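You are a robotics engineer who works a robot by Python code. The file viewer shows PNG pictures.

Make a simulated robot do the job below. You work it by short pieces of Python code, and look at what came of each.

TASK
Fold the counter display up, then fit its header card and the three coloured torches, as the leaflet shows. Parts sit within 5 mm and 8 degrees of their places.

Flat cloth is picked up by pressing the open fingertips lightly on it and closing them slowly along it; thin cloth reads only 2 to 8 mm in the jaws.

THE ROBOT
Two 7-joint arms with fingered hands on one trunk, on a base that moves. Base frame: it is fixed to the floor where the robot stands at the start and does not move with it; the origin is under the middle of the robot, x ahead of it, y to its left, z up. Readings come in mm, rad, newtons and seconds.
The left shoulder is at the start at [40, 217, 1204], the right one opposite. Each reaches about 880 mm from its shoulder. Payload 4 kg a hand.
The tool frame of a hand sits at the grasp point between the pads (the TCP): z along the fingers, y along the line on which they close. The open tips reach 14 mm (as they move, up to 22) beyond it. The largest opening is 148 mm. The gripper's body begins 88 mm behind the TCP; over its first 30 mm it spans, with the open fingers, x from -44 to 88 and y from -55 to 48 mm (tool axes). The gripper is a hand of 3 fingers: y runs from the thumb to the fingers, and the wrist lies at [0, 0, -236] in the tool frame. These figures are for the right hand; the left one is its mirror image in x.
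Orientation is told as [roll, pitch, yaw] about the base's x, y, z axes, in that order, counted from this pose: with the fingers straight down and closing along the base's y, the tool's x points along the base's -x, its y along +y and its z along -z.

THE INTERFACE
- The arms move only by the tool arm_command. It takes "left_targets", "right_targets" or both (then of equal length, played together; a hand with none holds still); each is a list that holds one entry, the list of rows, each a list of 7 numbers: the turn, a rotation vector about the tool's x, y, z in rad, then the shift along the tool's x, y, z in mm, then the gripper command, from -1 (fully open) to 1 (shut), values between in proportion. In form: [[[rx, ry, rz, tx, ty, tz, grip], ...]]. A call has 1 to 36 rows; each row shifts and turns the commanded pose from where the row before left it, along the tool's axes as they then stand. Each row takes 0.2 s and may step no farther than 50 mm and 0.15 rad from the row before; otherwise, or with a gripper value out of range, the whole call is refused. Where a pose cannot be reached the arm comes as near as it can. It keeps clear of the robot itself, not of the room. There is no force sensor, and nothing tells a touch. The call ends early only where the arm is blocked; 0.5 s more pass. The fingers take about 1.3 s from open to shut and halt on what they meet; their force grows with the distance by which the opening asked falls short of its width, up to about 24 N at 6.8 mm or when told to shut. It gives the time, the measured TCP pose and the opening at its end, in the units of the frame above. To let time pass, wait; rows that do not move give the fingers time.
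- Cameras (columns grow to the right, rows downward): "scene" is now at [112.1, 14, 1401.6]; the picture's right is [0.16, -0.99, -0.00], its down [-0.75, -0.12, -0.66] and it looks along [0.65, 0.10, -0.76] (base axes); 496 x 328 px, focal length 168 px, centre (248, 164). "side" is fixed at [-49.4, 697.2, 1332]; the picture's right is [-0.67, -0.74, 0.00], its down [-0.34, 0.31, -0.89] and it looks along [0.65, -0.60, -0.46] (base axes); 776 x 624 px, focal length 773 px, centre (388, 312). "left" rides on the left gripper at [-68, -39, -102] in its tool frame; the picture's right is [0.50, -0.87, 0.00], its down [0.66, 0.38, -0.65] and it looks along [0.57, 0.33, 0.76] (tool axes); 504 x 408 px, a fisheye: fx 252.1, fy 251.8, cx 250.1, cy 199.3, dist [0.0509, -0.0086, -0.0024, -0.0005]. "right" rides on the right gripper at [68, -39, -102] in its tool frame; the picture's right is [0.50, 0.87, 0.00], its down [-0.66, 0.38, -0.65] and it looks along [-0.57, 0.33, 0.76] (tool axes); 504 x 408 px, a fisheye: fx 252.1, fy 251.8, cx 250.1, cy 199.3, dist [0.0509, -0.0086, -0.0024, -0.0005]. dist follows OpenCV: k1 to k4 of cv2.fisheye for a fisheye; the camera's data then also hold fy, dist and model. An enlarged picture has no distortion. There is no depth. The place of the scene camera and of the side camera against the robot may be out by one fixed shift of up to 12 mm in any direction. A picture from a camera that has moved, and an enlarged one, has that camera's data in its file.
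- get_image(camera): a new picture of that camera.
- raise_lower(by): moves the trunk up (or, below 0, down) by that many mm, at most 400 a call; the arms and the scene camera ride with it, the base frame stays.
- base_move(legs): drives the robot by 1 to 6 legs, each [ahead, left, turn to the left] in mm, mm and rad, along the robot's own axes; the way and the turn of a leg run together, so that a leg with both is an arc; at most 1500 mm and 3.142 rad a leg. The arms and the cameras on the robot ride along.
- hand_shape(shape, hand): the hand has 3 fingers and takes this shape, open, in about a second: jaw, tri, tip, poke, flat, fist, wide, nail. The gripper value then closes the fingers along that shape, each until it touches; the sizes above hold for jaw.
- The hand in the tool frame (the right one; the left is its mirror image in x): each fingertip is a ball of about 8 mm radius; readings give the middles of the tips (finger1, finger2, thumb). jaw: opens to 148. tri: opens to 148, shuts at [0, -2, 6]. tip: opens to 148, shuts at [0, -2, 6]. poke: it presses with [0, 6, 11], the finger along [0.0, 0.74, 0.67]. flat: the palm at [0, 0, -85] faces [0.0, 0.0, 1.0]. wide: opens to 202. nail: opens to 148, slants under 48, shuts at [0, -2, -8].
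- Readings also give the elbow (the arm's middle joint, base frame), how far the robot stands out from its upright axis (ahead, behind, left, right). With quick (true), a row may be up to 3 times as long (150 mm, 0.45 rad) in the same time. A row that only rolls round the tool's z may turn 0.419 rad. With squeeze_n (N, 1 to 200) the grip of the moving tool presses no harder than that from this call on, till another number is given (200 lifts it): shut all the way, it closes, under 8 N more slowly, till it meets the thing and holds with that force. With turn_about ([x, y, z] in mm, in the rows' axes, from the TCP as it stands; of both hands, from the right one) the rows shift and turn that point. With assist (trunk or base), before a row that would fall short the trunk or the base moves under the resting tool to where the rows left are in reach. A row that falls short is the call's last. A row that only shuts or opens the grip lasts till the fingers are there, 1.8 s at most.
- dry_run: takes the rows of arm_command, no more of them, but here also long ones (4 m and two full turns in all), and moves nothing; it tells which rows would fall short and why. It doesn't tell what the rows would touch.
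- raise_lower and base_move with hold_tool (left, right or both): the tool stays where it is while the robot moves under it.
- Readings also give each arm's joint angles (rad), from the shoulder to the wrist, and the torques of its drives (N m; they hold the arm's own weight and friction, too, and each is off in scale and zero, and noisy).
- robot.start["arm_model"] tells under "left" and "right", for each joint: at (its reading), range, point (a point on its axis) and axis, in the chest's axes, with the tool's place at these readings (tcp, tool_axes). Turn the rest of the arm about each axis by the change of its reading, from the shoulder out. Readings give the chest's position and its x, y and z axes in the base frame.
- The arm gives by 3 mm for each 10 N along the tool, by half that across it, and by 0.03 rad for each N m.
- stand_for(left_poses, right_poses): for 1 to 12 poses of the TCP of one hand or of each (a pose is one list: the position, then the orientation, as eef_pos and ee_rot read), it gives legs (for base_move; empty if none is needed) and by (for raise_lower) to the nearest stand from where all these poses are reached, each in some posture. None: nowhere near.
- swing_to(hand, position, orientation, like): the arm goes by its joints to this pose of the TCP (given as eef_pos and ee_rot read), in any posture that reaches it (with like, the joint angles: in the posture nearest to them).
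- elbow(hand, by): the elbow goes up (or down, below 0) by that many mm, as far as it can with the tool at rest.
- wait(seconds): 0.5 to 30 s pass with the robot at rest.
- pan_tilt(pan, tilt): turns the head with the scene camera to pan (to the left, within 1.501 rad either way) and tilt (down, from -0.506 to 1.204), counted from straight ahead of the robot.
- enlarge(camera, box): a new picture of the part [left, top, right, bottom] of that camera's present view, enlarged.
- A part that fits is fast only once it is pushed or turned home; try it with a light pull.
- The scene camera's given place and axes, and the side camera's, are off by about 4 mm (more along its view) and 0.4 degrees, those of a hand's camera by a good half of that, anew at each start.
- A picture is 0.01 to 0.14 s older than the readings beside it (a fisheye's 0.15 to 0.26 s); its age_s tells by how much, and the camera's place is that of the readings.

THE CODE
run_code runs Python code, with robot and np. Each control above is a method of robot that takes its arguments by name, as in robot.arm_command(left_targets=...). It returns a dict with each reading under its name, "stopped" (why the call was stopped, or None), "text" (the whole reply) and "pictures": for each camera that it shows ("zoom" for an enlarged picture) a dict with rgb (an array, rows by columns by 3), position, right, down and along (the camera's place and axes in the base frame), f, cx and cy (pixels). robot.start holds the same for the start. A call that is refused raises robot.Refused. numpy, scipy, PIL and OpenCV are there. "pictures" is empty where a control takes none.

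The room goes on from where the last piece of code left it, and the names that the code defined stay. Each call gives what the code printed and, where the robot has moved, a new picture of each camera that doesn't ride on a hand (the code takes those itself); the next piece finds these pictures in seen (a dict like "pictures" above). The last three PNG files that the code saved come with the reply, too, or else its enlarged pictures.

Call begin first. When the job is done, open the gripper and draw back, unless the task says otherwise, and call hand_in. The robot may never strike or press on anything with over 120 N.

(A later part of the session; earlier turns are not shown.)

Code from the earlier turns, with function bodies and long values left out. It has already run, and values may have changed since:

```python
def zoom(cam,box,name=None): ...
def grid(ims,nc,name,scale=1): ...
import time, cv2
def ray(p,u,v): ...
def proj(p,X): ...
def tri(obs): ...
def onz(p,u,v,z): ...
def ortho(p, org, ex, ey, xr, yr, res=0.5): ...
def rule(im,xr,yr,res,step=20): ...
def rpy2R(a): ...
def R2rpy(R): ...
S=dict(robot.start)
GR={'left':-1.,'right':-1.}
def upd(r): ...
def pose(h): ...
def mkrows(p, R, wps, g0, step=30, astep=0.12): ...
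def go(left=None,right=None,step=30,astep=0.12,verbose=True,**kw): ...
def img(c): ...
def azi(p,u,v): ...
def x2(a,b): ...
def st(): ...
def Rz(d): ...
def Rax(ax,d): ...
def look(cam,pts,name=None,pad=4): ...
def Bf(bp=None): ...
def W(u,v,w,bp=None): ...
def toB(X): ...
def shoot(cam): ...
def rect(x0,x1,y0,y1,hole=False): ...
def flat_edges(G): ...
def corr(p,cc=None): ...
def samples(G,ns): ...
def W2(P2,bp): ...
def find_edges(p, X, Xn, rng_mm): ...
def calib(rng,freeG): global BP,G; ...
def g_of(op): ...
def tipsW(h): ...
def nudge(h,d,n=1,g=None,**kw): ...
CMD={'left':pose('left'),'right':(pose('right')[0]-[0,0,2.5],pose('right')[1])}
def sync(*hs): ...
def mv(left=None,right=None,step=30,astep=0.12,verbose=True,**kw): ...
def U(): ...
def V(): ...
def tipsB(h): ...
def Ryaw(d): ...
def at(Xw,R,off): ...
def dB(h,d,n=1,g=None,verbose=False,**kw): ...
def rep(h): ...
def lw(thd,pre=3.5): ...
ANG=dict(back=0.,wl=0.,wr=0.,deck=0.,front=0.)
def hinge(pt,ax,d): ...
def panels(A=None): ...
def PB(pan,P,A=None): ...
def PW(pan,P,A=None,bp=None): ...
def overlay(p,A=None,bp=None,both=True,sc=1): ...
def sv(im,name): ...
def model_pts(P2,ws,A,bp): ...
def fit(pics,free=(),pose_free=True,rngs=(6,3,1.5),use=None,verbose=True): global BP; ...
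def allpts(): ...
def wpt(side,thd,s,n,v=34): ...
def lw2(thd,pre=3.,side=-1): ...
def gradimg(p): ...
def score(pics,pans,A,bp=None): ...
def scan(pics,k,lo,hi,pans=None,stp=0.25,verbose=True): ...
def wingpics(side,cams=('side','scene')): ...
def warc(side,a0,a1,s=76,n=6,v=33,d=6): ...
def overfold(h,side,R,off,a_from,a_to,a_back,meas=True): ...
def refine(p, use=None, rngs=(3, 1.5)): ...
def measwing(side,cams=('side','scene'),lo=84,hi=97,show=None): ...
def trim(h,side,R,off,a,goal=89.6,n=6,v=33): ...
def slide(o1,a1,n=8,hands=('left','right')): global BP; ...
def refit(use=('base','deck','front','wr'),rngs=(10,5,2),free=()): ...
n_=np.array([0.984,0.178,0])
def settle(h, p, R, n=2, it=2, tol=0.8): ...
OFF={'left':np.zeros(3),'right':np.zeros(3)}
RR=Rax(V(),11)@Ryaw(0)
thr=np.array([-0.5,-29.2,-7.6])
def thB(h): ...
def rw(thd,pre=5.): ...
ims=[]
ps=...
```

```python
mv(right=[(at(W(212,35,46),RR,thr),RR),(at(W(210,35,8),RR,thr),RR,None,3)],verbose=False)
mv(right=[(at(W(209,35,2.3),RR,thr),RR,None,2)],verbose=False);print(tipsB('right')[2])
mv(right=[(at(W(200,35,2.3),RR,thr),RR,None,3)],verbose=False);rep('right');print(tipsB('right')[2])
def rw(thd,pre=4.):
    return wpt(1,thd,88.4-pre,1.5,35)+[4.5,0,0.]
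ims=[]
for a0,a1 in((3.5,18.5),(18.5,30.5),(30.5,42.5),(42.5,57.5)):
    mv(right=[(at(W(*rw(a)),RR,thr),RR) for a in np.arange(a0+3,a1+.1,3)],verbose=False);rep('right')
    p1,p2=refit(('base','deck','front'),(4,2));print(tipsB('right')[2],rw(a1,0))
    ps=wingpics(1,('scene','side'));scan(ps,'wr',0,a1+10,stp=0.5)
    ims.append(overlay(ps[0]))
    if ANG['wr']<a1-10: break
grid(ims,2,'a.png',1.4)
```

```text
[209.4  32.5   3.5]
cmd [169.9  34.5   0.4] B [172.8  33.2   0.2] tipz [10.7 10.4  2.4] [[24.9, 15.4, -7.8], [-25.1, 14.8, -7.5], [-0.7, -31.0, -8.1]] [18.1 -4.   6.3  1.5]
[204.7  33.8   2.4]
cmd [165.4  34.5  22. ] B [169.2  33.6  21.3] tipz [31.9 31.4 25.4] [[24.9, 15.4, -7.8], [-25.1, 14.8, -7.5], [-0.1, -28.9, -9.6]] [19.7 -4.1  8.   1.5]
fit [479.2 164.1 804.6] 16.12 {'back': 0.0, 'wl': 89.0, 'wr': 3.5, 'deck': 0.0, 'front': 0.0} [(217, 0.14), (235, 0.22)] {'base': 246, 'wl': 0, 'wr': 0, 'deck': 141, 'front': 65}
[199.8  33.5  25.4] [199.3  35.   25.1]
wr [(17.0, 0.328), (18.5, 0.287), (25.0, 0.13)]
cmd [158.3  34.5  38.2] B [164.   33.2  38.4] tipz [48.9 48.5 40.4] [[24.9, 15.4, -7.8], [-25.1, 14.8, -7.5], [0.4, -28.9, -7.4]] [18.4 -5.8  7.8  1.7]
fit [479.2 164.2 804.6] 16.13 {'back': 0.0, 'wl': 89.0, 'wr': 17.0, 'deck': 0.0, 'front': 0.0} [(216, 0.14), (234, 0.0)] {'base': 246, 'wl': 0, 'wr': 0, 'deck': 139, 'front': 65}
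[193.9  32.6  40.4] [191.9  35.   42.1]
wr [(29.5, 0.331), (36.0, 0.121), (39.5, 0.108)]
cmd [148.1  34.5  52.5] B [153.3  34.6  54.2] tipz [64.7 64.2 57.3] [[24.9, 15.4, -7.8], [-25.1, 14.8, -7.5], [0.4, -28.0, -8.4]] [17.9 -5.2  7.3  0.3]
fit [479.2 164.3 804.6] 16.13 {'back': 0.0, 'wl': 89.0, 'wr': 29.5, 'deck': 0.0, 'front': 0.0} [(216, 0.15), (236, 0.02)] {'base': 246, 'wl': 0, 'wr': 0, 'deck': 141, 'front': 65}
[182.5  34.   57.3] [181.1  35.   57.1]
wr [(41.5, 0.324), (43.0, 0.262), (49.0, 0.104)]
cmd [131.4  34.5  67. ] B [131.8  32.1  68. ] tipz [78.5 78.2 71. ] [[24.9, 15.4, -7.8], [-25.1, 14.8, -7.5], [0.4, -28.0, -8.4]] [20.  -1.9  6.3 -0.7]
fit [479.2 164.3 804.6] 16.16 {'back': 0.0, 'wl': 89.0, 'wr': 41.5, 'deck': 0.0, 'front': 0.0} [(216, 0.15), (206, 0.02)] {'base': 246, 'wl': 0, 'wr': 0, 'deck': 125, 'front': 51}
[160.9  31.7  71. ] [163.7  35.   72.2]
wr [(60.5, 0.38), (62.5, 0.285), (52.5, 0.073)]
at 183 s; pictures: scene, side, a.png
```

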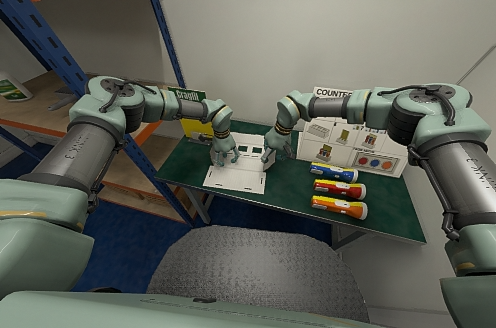

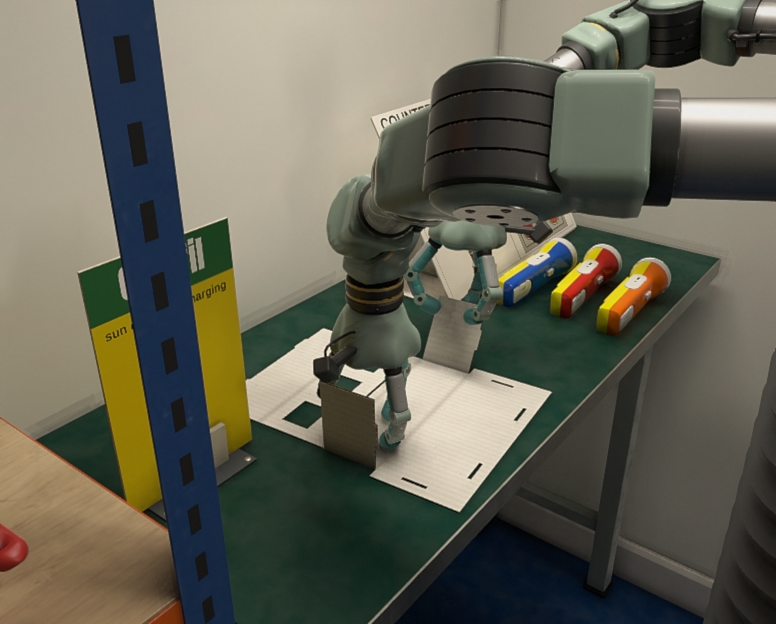

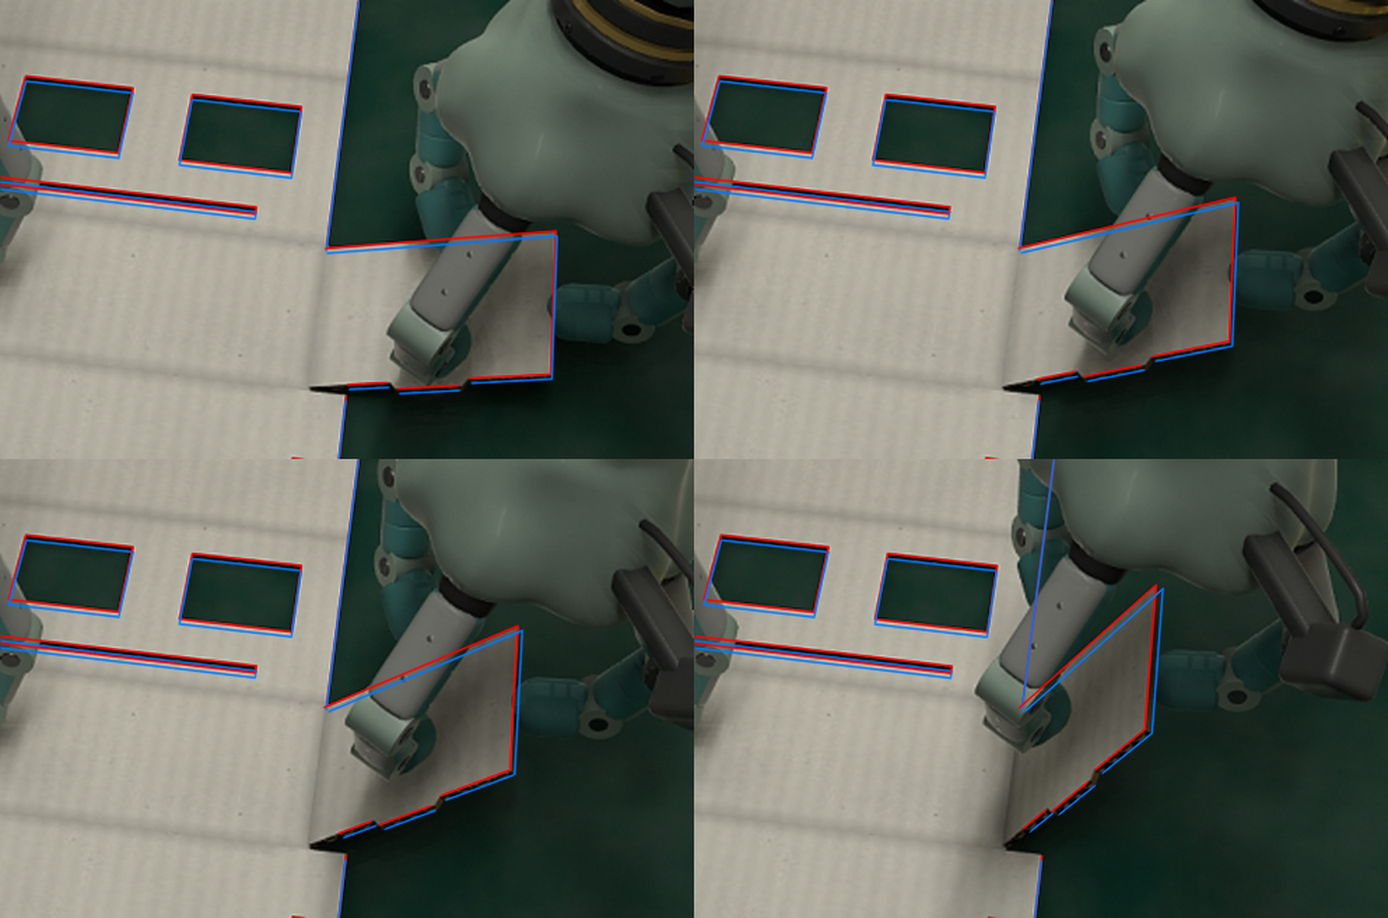

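```python
print(toB(pose('left')[0]))
mv(right=[(at(W(*wpt(1,64,80,6,33)),RR,thr),RR,None,2)]+[(at(W(*q),RR,thr),RR) for q in warc(1,68,90)],verbose=False)
dB('left',[0,0,8],2);dB('left',[-6,0,0],1);dB('left',[0,0,-7],2);rep('left')
refit(('base','deck','front'),(4,2))
i1,ps=overfold('right',1,RR,thr,90,125,79)
grid([i1,overlay(ps[0])],2,'a.png')
ps=measwing(1,('side','scene','right'),lo=80,hi=100,show='b.png')
```

```text
[-56.   33.8  13.7]
cmd [-61.8  30.6  10.6] B [-63.8  33.9  13.2] tipz [7.5 8.2 6.2] [[-22.0, 12.8, 5.9], [22.3, 13.7, 4.9], [0.4, -25.6, 6.9]] [15.4 -0.4  4.8 -0.7]
fit [484.  152.6 804.6] 15.21 {'back': 0.0, 'wl': 89.0, 'wr': 60.5, 'deck': 0.0, 'front': 0.0} [(74, 0.14), (68, 0.14)] {'base': 68, 'wl': 0, 'wr': 0, 'deck': 48, 'front': 26}
over wr [(124.5, 0.137), (122.75, 0.111), (126.25, 0.103)]
rest wr [(88.75, 0.147), (91.0, 0.141), (97.5, 0.14)]
wr [97.5 89.2 81.3]
at 192 s; pictures: scene, side, a.png, b.png
```

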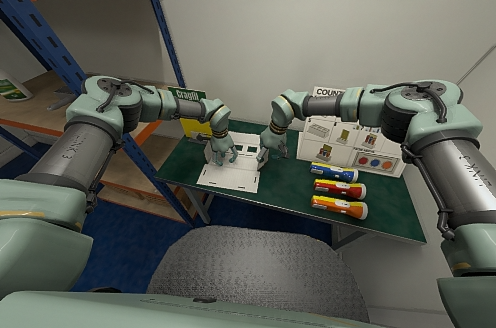

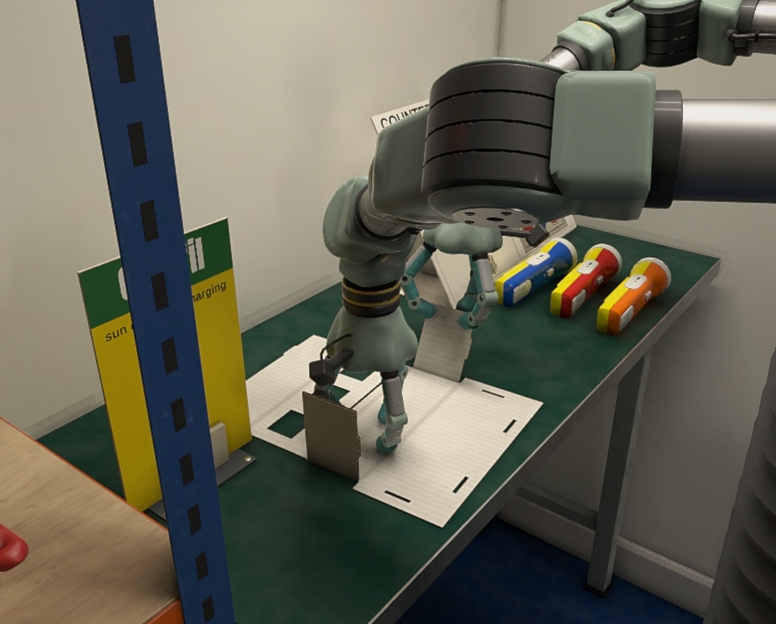

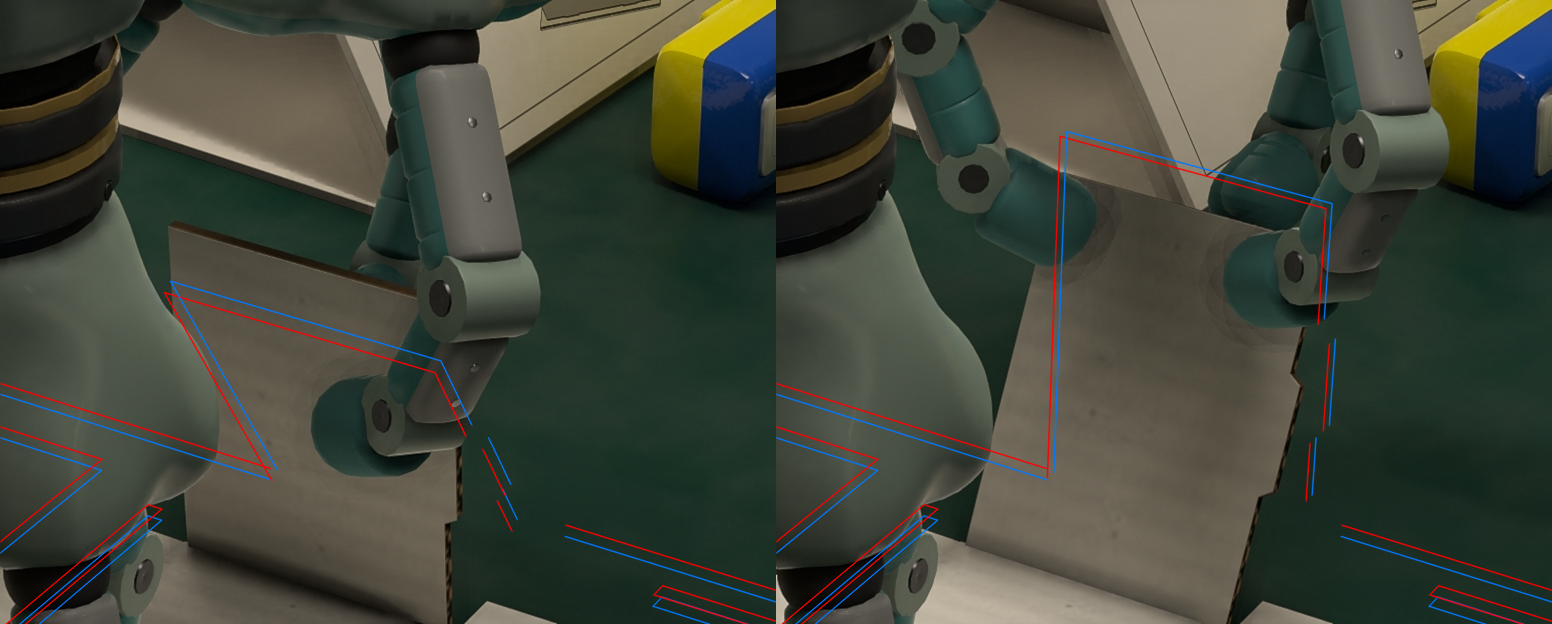

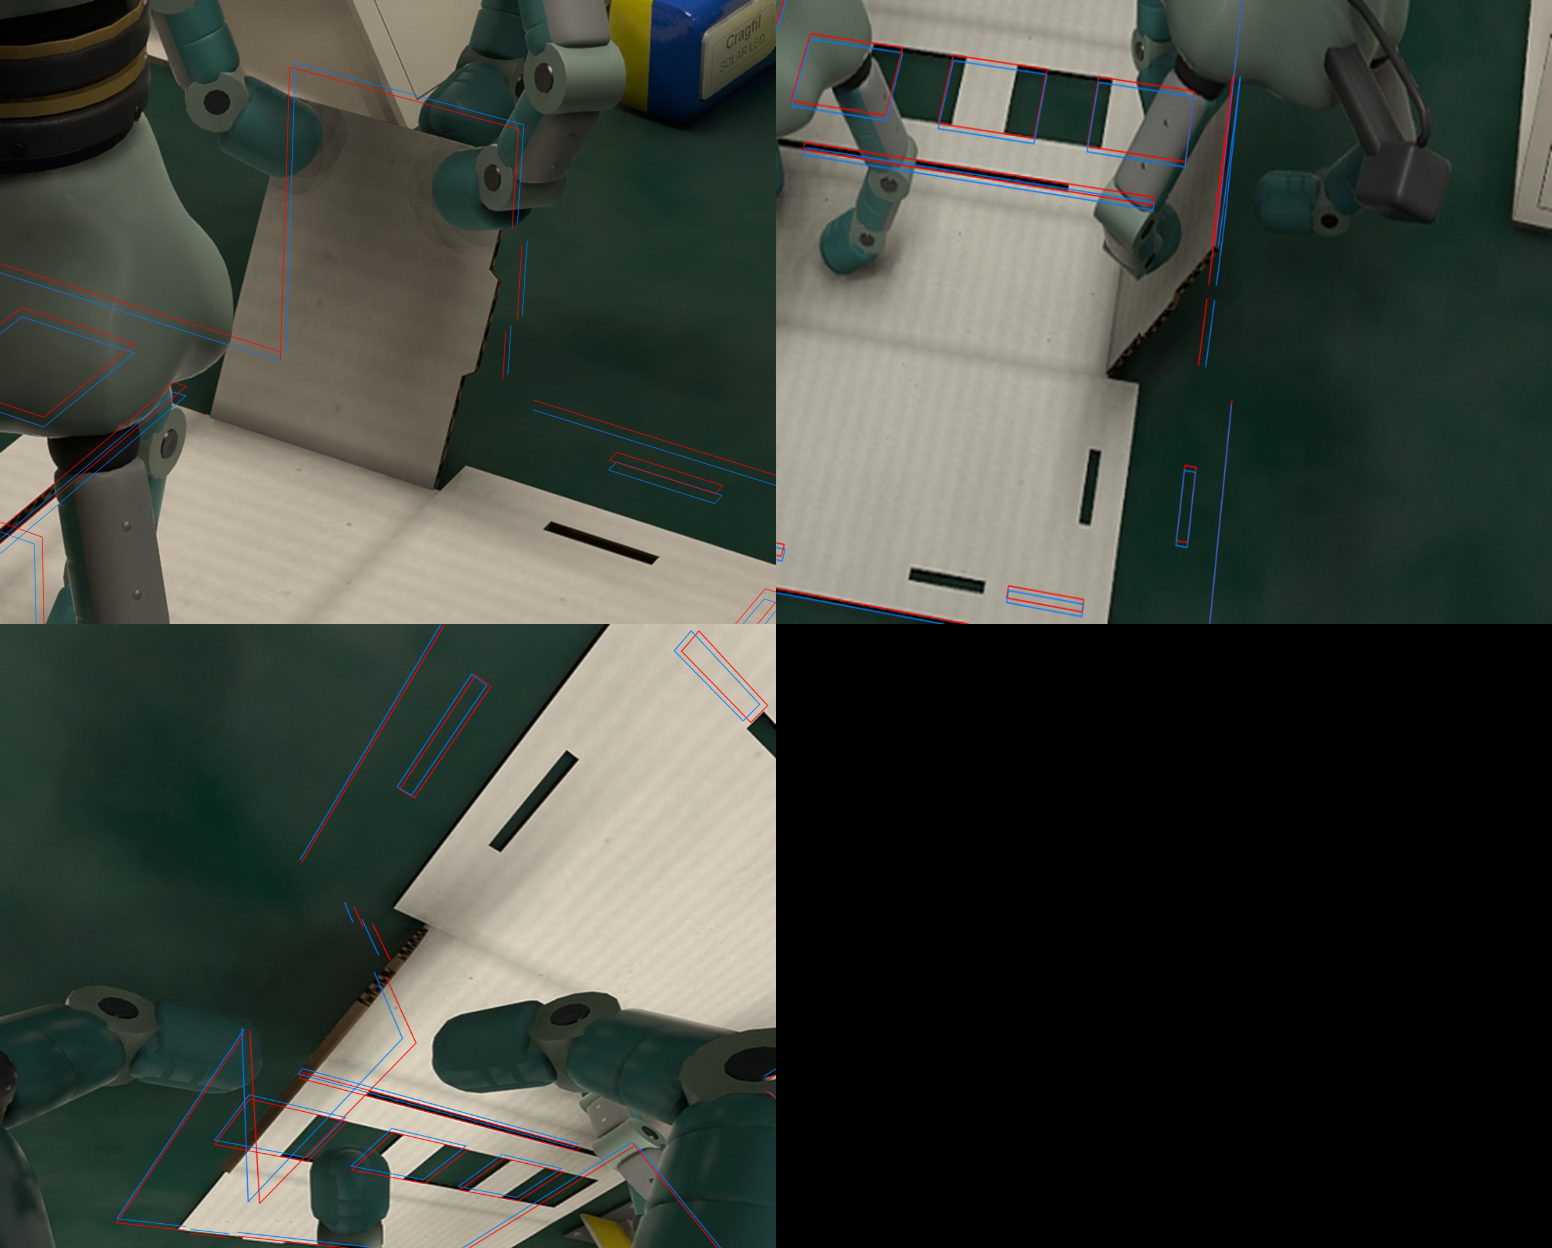

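```python
BP=dict(o=np.array([479.2,164.3,804.6])-U()*23,a=16.)
p1,p2=refit(('base','deck','front'),(8,4,2))
ps=wingpics(1);scan(ps,'wr',55,85)
print('card',toB([576,336,804]),'edge dist',W(-124.5,-104,0)@n_-373,W(124.5,-104,0)@n_-373, toB(pose('left')[0]),tipsB('right'))
sv(overlay(p1),'a.png');sv(overlay(p2,sc=2),'b.png')
```

```text
fit [474.  189.8 804.6] 15.18 {'back': 0.0, 'wl': 89.0, 'wr': 89.3, 'deck': 0.0, 'front': 0.0} [(227, 0.14), (196, 0.01)] {'base': 245, 'wl': 0, 'wr': 0, 'deck': 130, 'front': 48}
wr [(63.25, 0.372), (65.25, 0.269), (71.25, 0.117)]
card [-114.4  136.8   -0.6] edge dist 12.86641469654154 34.237010578324714 [-38.2  31.9  13.5] [[126.8   4.4  78.3]
 [126.5  54.4  78. ]
 [170.3  29.7  70. ]]
at 192 s; pictures: a.png, b.png
```

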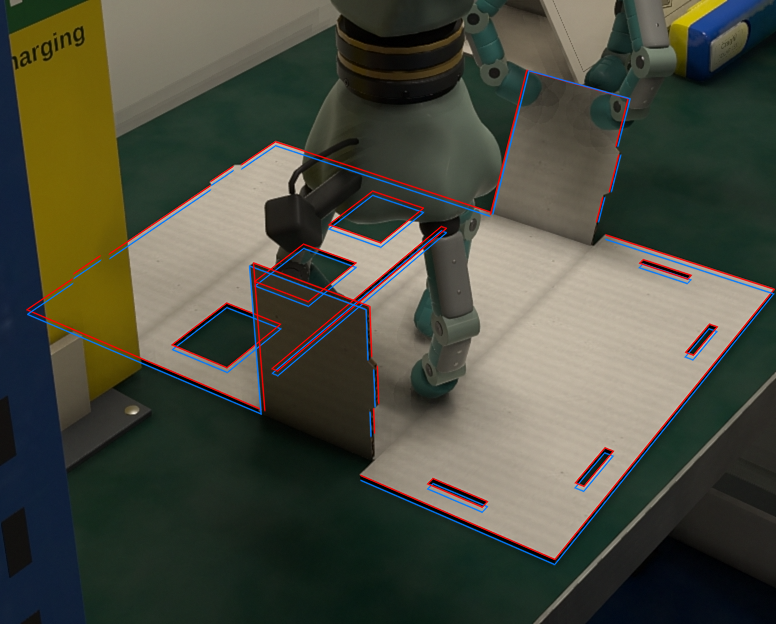

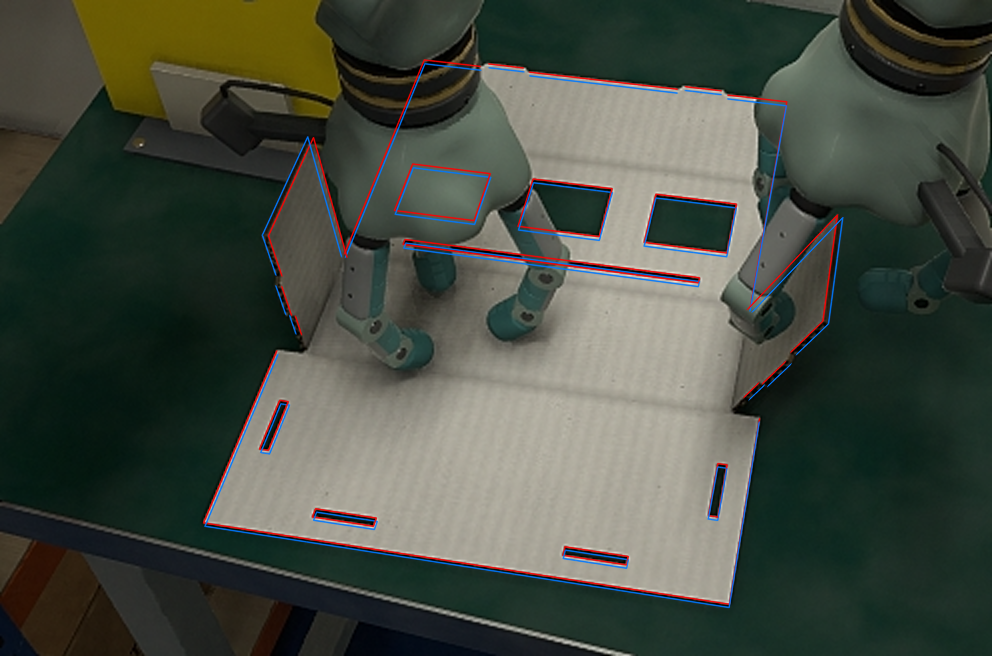

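```python
dB('left',[0,0,9],2);dB('left',[-25,2,0],2);dB('left',[0,0,-9],3);rep('left')
refit(('base','deck','front'),(4,2))
i1,ps=overfold('right',1,RR,thr,56,125,79)
grid([i1,overlay(ps[0])],2,'a.png')
refit(('base','deck','front'),(4,2))
ps=measwing(1,('side','scene','right'),lo=80,hi=100,show='b.png')
```

```text
cmd [-61.3  29.9  10.6] B [-62.5  33.7  12.4] tipz [7.  8.4 7.1] [[-21.9, 12.9, 5.5], [23.0, 12.9, 4.0], [0.2, -25.2, 5.2]] [17.2 -0.2  5.7 -0.9]
fit [474.  189.8 804.6] 15.18 {'back': 0.0, 'wl': 89.0, 'wr': 63.2, 'deck': 0.0, 'front': 0.0} [(196, 0.14), (216, 0.01)] {'base': 244, 'wl': 0, 'wr': 0, 'deck': 119, 'front': 49}
over wr [(128.0, 0.315), (126.25, 0.209), (127.25, 0.208)]
rest wr [(86.5, 0.432), (88.25, 0.263), (89.0, 0.227)]
fit [474.  189.8 804.6] 15.17 {'back': 0.0, 'wl': 89.0, 'wr': 86.5, 'deck': 0.0, 'front': 0.0} [(194, 0.14), (201, 0.02)] {'base': 245, 'wl': 0, 'wr': 0, 'deck': 107, 'front': 43}
wr [86.3 86.5 87. ]
at 200 s; pictures: scene, side, a.png, b.png
```

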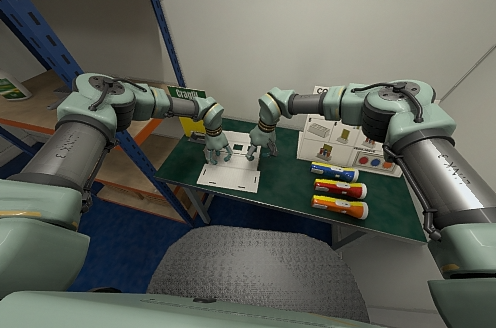

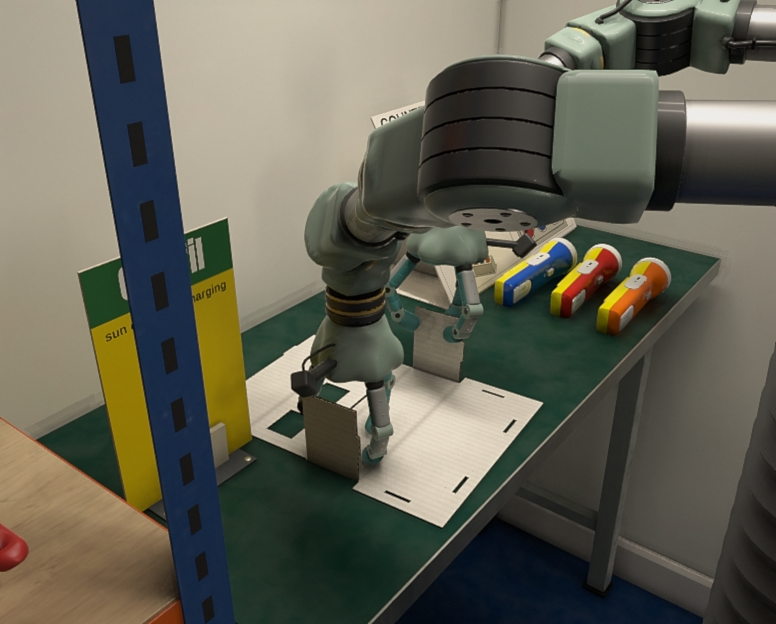

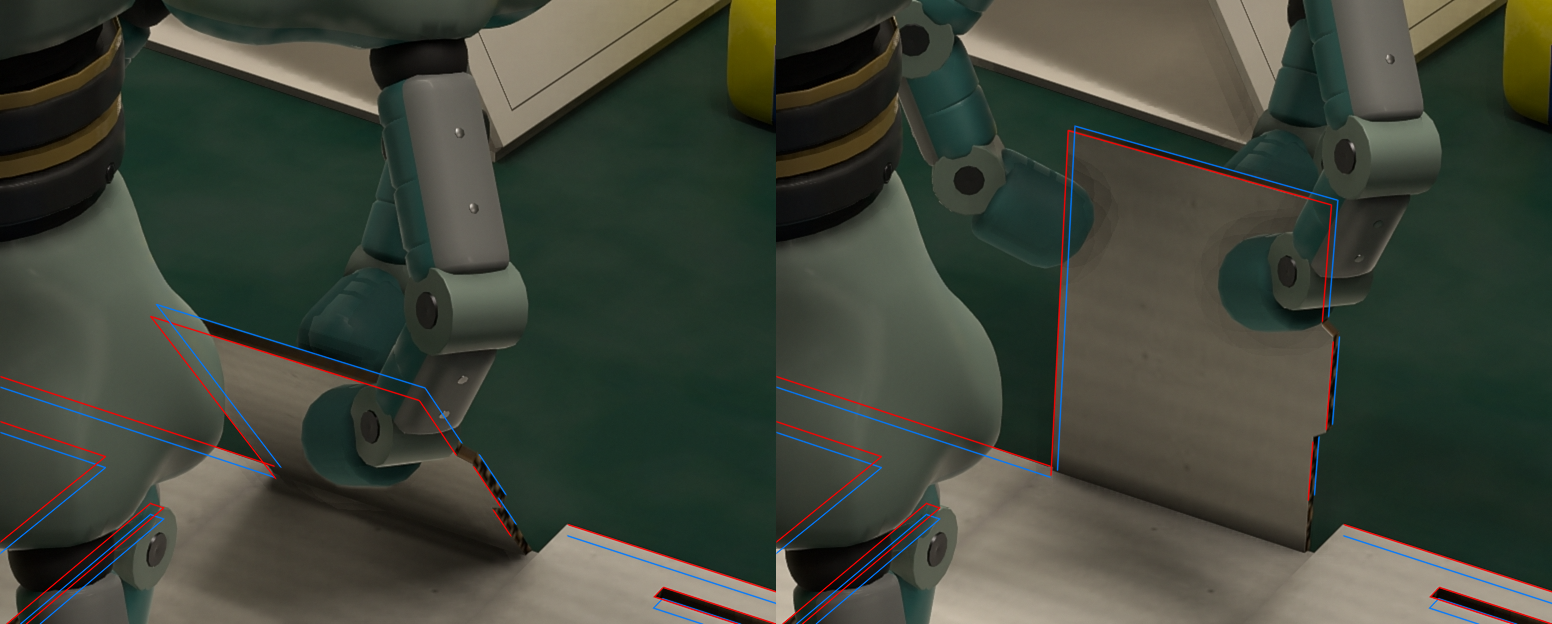

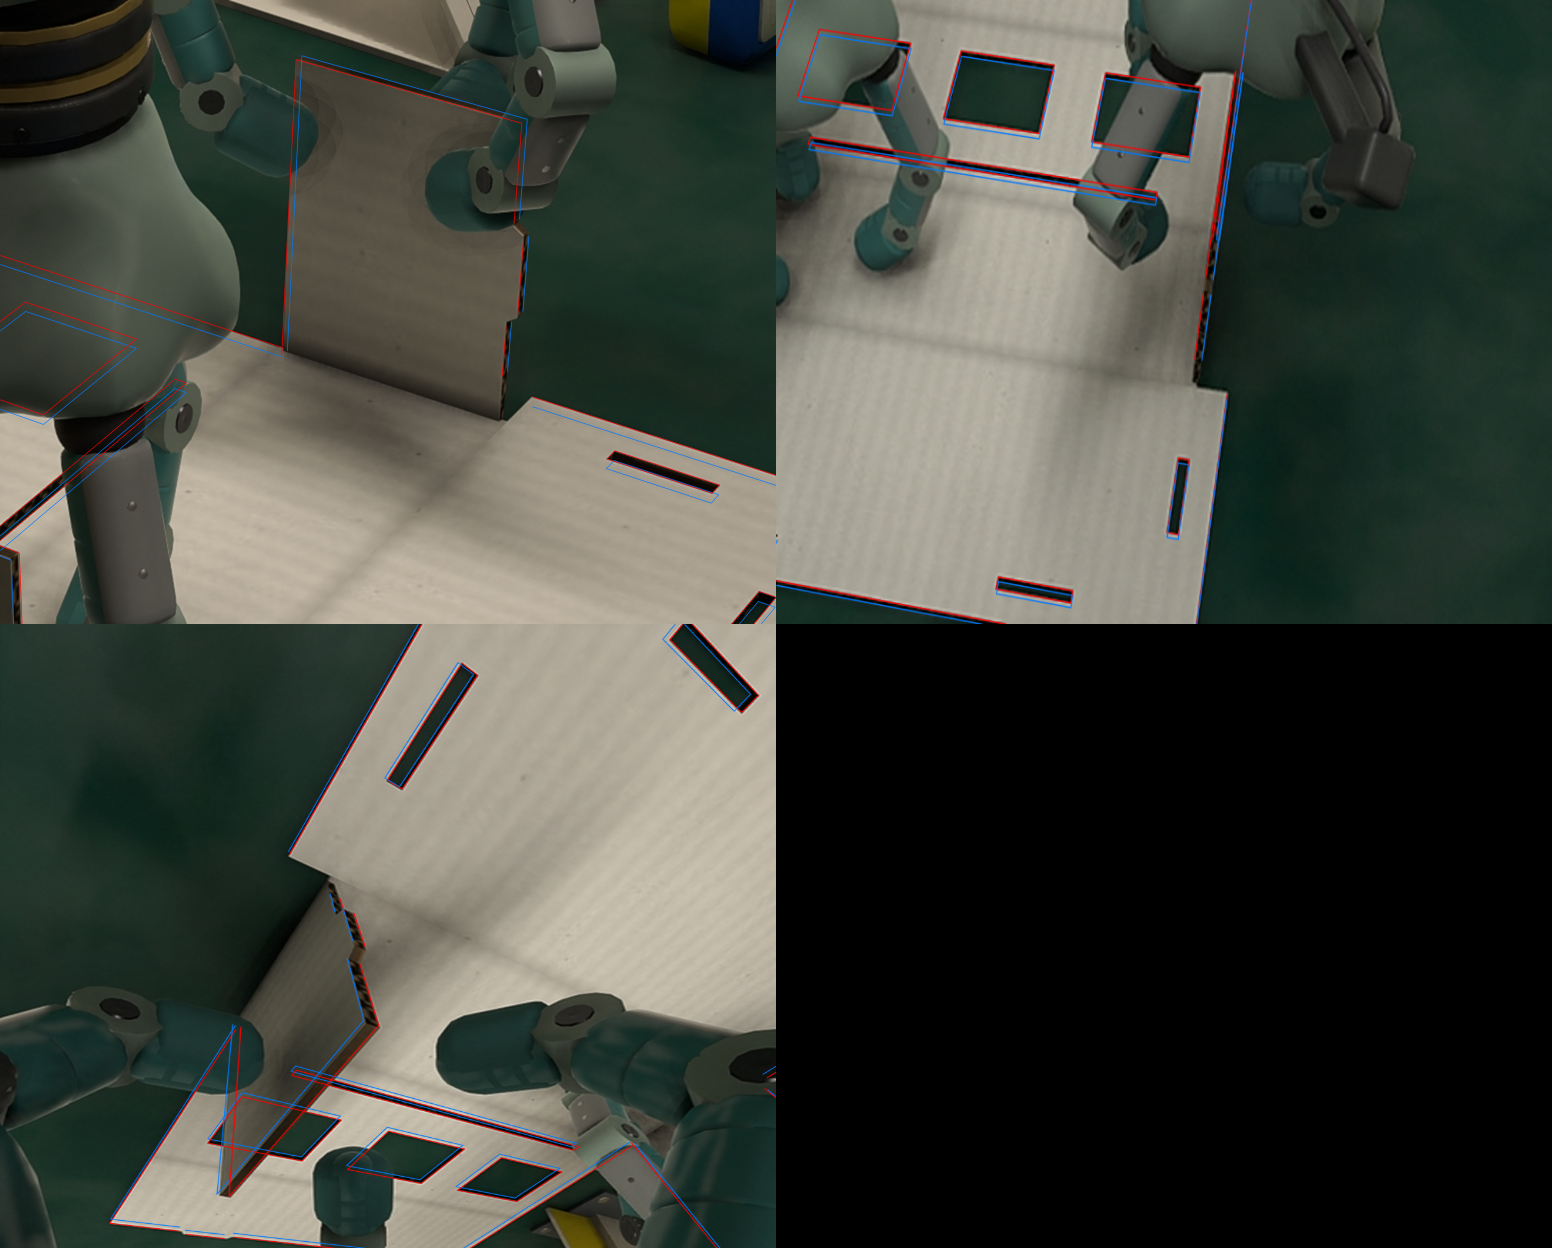

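```python
i1,ps=overfold('right',1,RR,thr,79,130,79)
ps=measwing(1,('side','scene','right'),lo=80,hi=100,show='b.png')
measwing(-1,lo=80,hi=100);
```

```text
over wr [(133.5, 0.316), (131.75, 0.201), (132.25, 0.193)]
rest wr [(95.75, 0.353), (97.0, 0.243), (93.75, 0.215)]
wr [95.6 96.2 90.8]
wl [89.2 88.4]
at 205 s; pictures: scene, side, b.png
```

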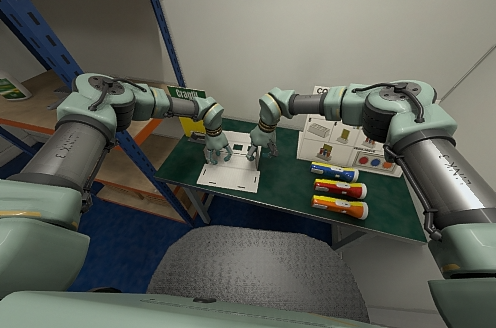

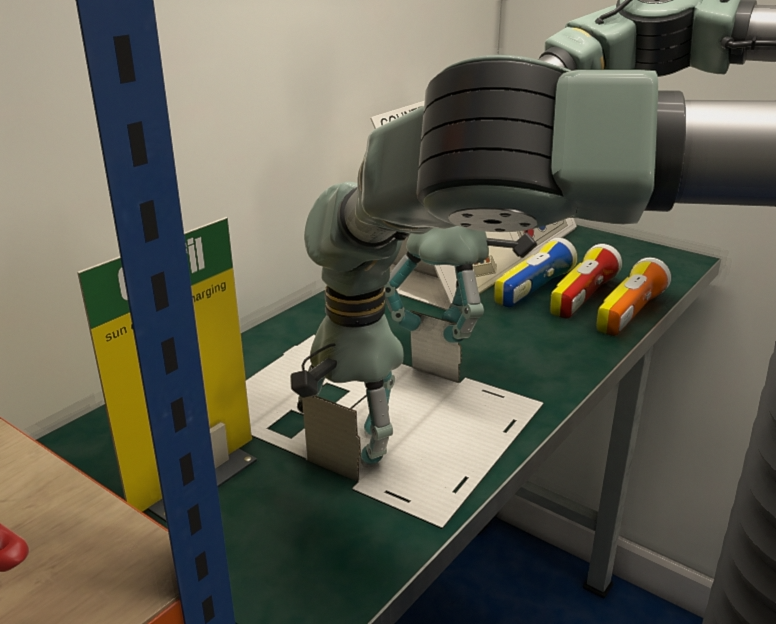

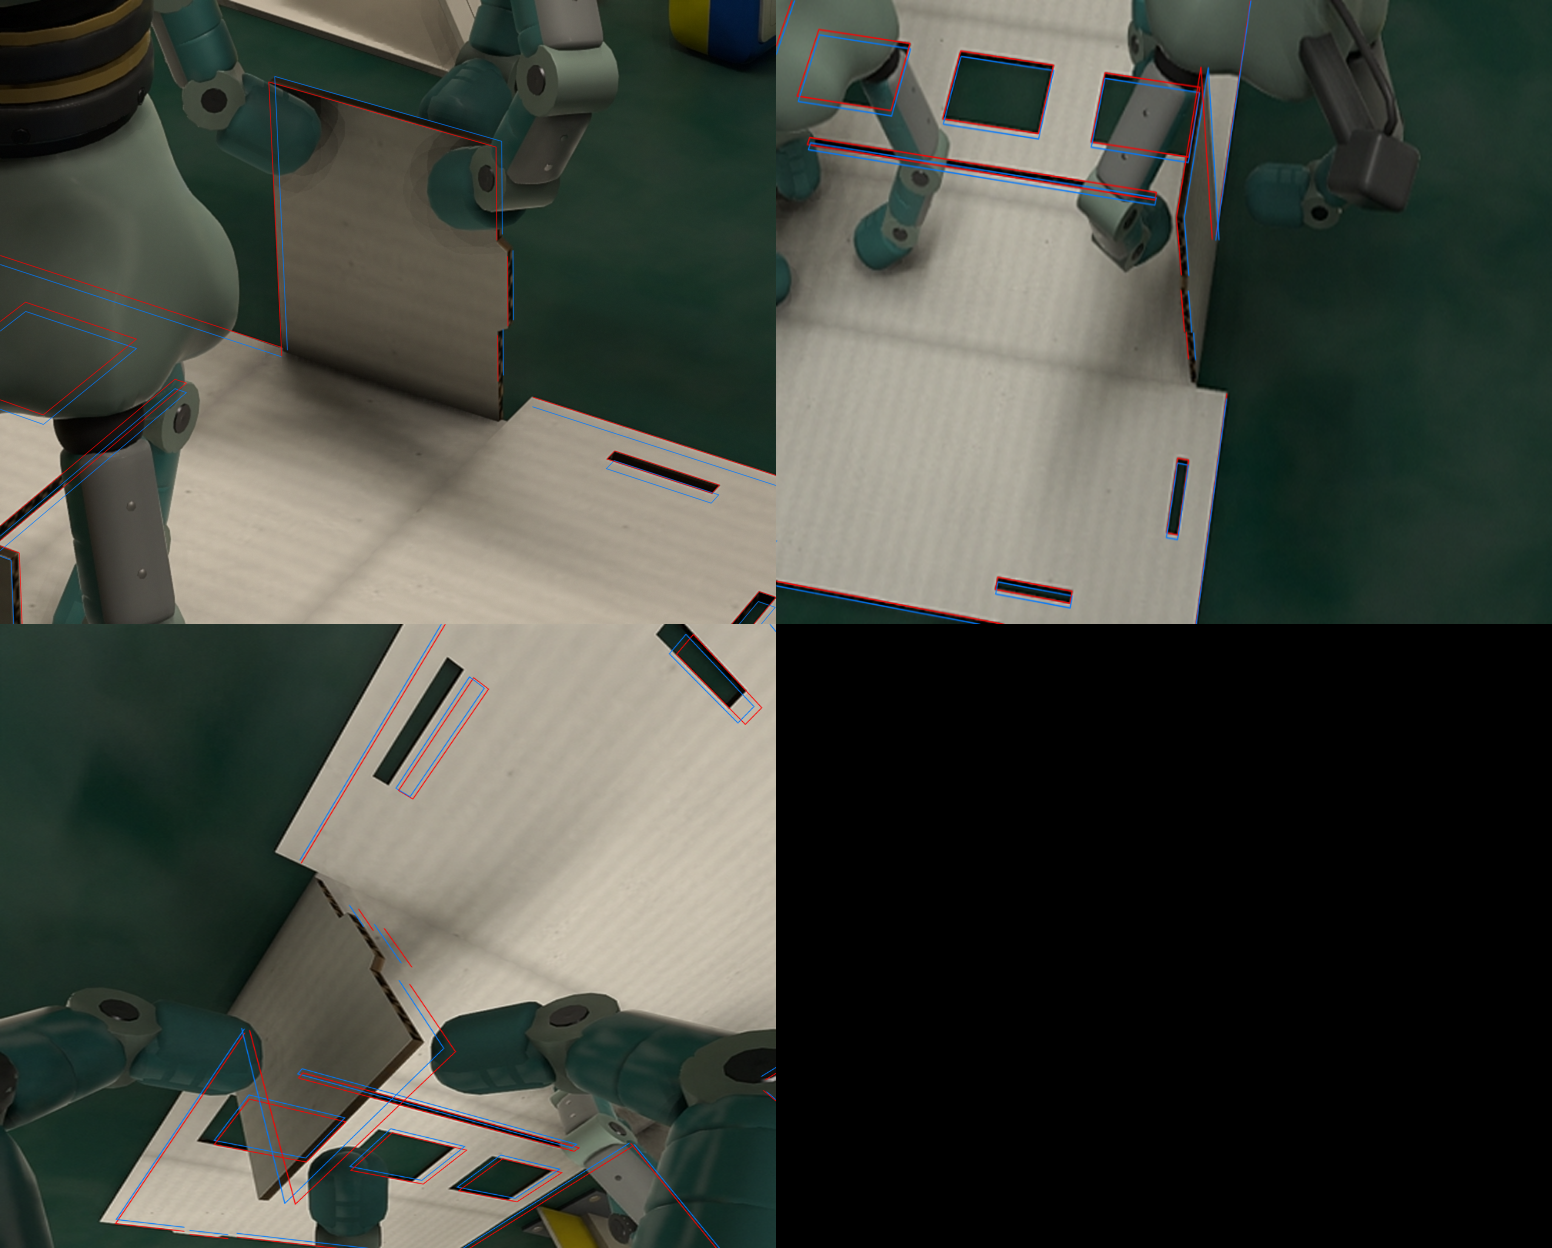

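```python
refine.__defaults__=(None,(7,3,1.5))
fo=np.array([0,15,-7.6])
a=96.
for i in range(12):
    mv(right=[(at(W(*wpt(1,a,76,-7,33)),RR,fo),RR,None,4)],verbose=False)
    print(round(a,1),end=' ');measwing(1,('side','scene','right'),lo=84,hi=99)
    if ANG['wr']<90.4: break
    a-=min(2.,max(0.4,(ANG['wr']-90)*0.5))
mv(right=[(at(W(*wpt(1,101,76,-7,33)),RR,fo),RR,None,4)],verbose=False)
upd(robot.wait(seconds=1))
ps=measwing(1,('side','scene','right'),show='b.png')
```

```text
96.0 wr [91.8 92.2 93.5]
95.1 wr [91.7 92.4 92. ]
94.2 wr [90.9 87.3 91.7]
93.4 wr [90.6 87.3 90.9]
93.0 wr [90.6 87.3 90.9]
92.6 wr [89.7 87.6 90.5]
92.2 wr [89.  87.  89.4]
wr [88.7 89.4 89.2]
at 216 s; pictures: scene, side, b.png
```

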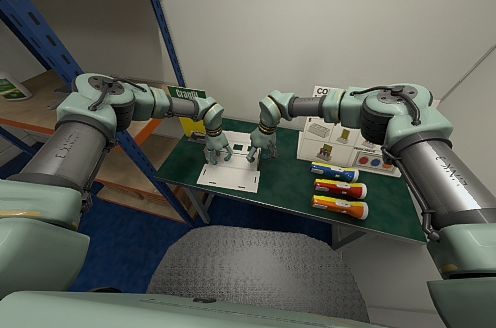

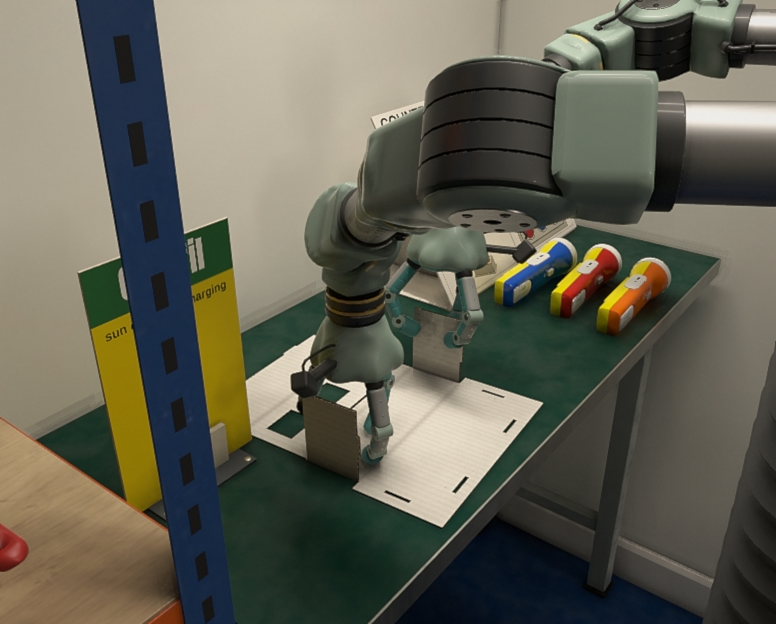

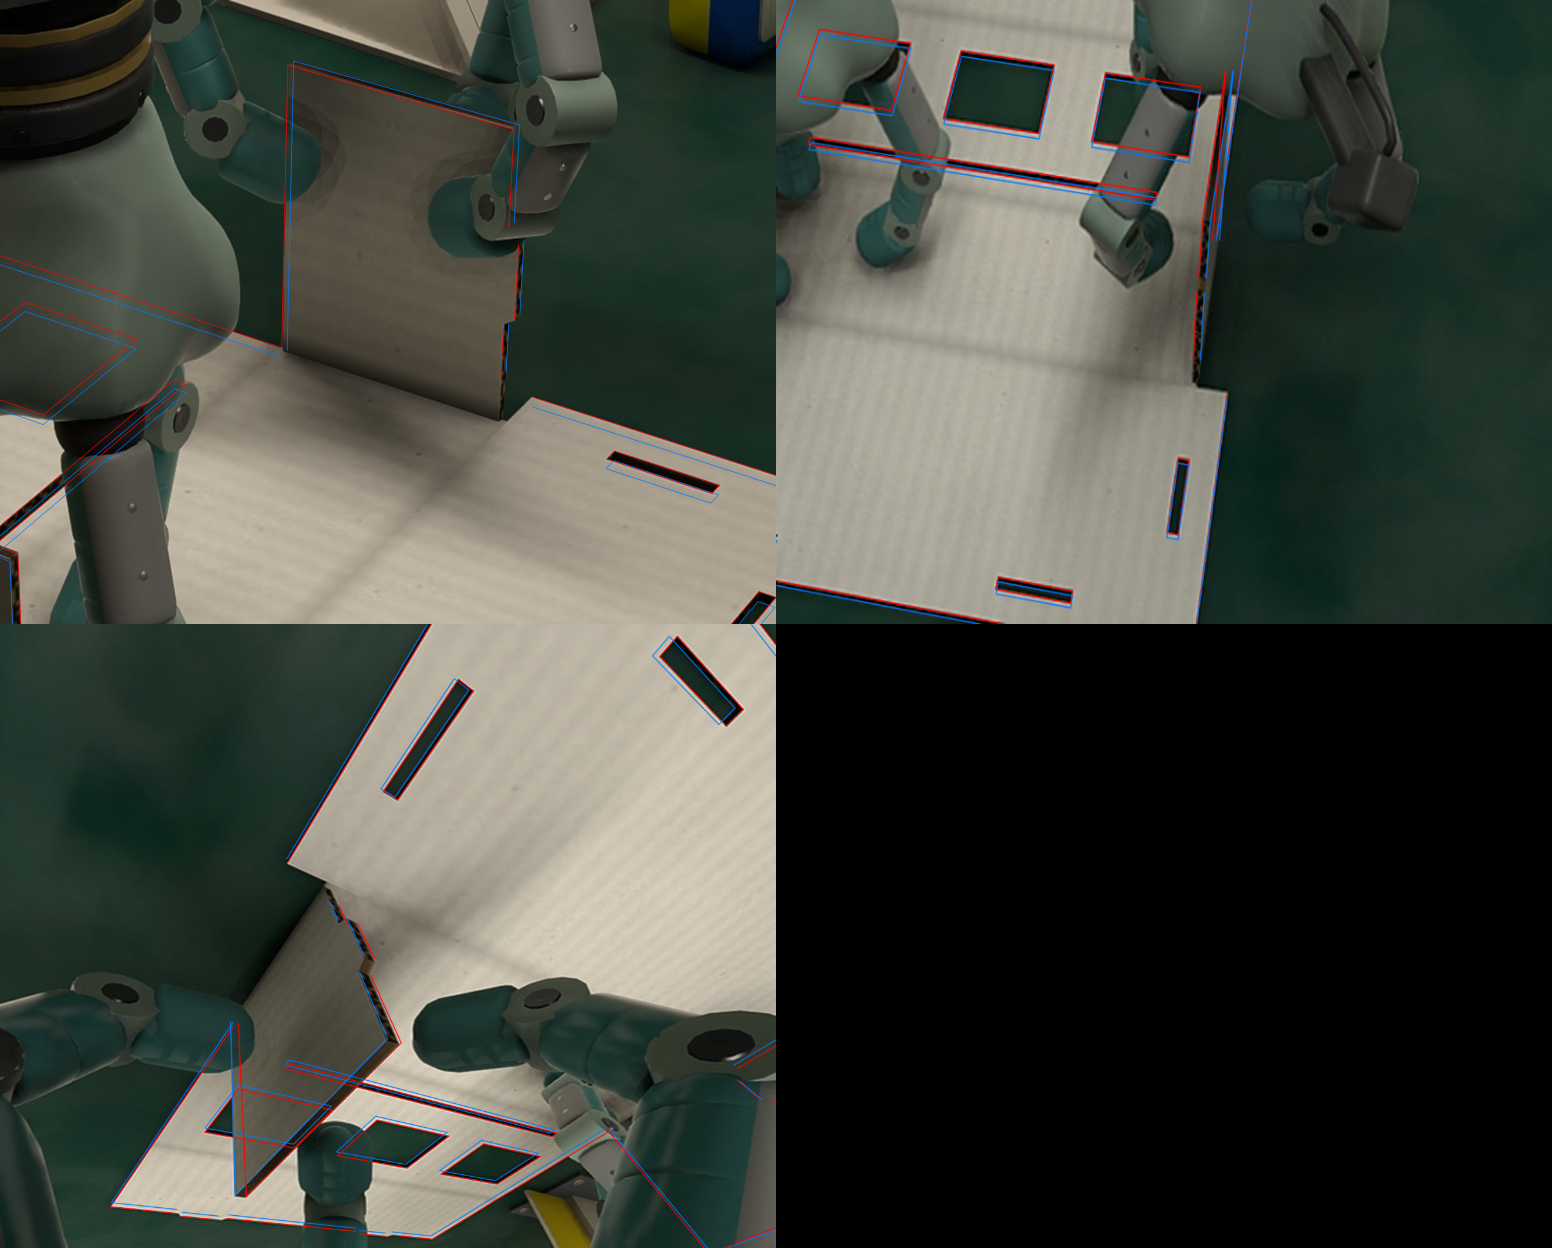

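```python
dB('right',[0,0,50],3)
dB('left',[0,0,110],5)
mv(right=[(W(120,30,150),Ryaw(30))],left=[(W(-100,-70,130),Ryaw(180))],verbose=False)
upd(robot.hand_shape(shape='jaw',hand='right'));GR['right']=-1
mv(right=[(None,None,g_of(36))],verbose=False)
refit(('base','deck','front'),(4,2))
RR=Rax(U(),15)@Ryaw(30);f1=np.array([22.5,13,6.])
RL=Rax(V(),-15)@Ryaw(180);tj=np.array([0,-26,6.])
mv(right=[(at(W(8,128,130),RR,f1),RR),(at(W(8,128,20),RR,f1),RR,None,5)],left=[(at(W(-140,-75,100),RL,tj),RL),(at(W(-140,-75,20),RL,tj),RL,None,5)])
print(tipsB('right'),tipsB('left'));st()
sv(overlay(look('scene',allpts(),None,10),sc=2),'b.png')
```

```text
fit [474.  189.9 804.6] 15.17 {'back': 0.0, 'wl': 88.7, 'wr': 89.3, 'deck': 0.0, 'front': 0.0} [(256, 0.15), (264, 0.02)] {'base': 240, 'wl': 0, 'wr': 0, 'deck': 213, 'front': 67}
L B [-118.5  -72.8   78.6] err [-2.1  2.2 46.1] rot [-0.3  0.1 -0. ] op 35.4 tips [[-23.7, 13.4, 5.9], [21.6, 13.6, 6.7], [0.0, -25.8, 6.1]] elb [120.9, 437.6, 1238.6]
R B [ 35.9 121.  143.6] err [ 27.8 -30.6 111.1] rot [-3.6  0.1  0.1] op 35.7 tips [[22.3, 12.3, 4.9], [-23.2, 13.0, 6.1], [-0.1, -25.6, 6.0]] elb [359.6, -31.8, 1189.5]
[[ 36.4  97.  133.8]
 [ 13.  135.4 140.4]
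 [ 57.9 134.8 140.2]] [[-104.1  -96.5   76.5]
 [-103.7  -51.2   75.5]
 [-141.9  -72.9   66.1]]
left [372.7 285.2 883.2] [  14.9   -0.3 -164.8] elbow [120.9, 437.6, 1238.6] q [1.758, 0.859, -2.152, 1.763, -1.6, 1.105, 1.937]
right [600.1 186.9 948.2] [-5.6 -9.9 45.7] elbow [359.6, -31.8, 1189.5] q [1.578, -0.417, -2.128, 0.168, -1.604, 1.576, 1.236]
[0.8, -109.5, 0.338] [703.0, 276.0, 559.0, 287.0] [3.4, -106.5, 1204.0]
at 226 s; pictures: scene, side, b.png
```

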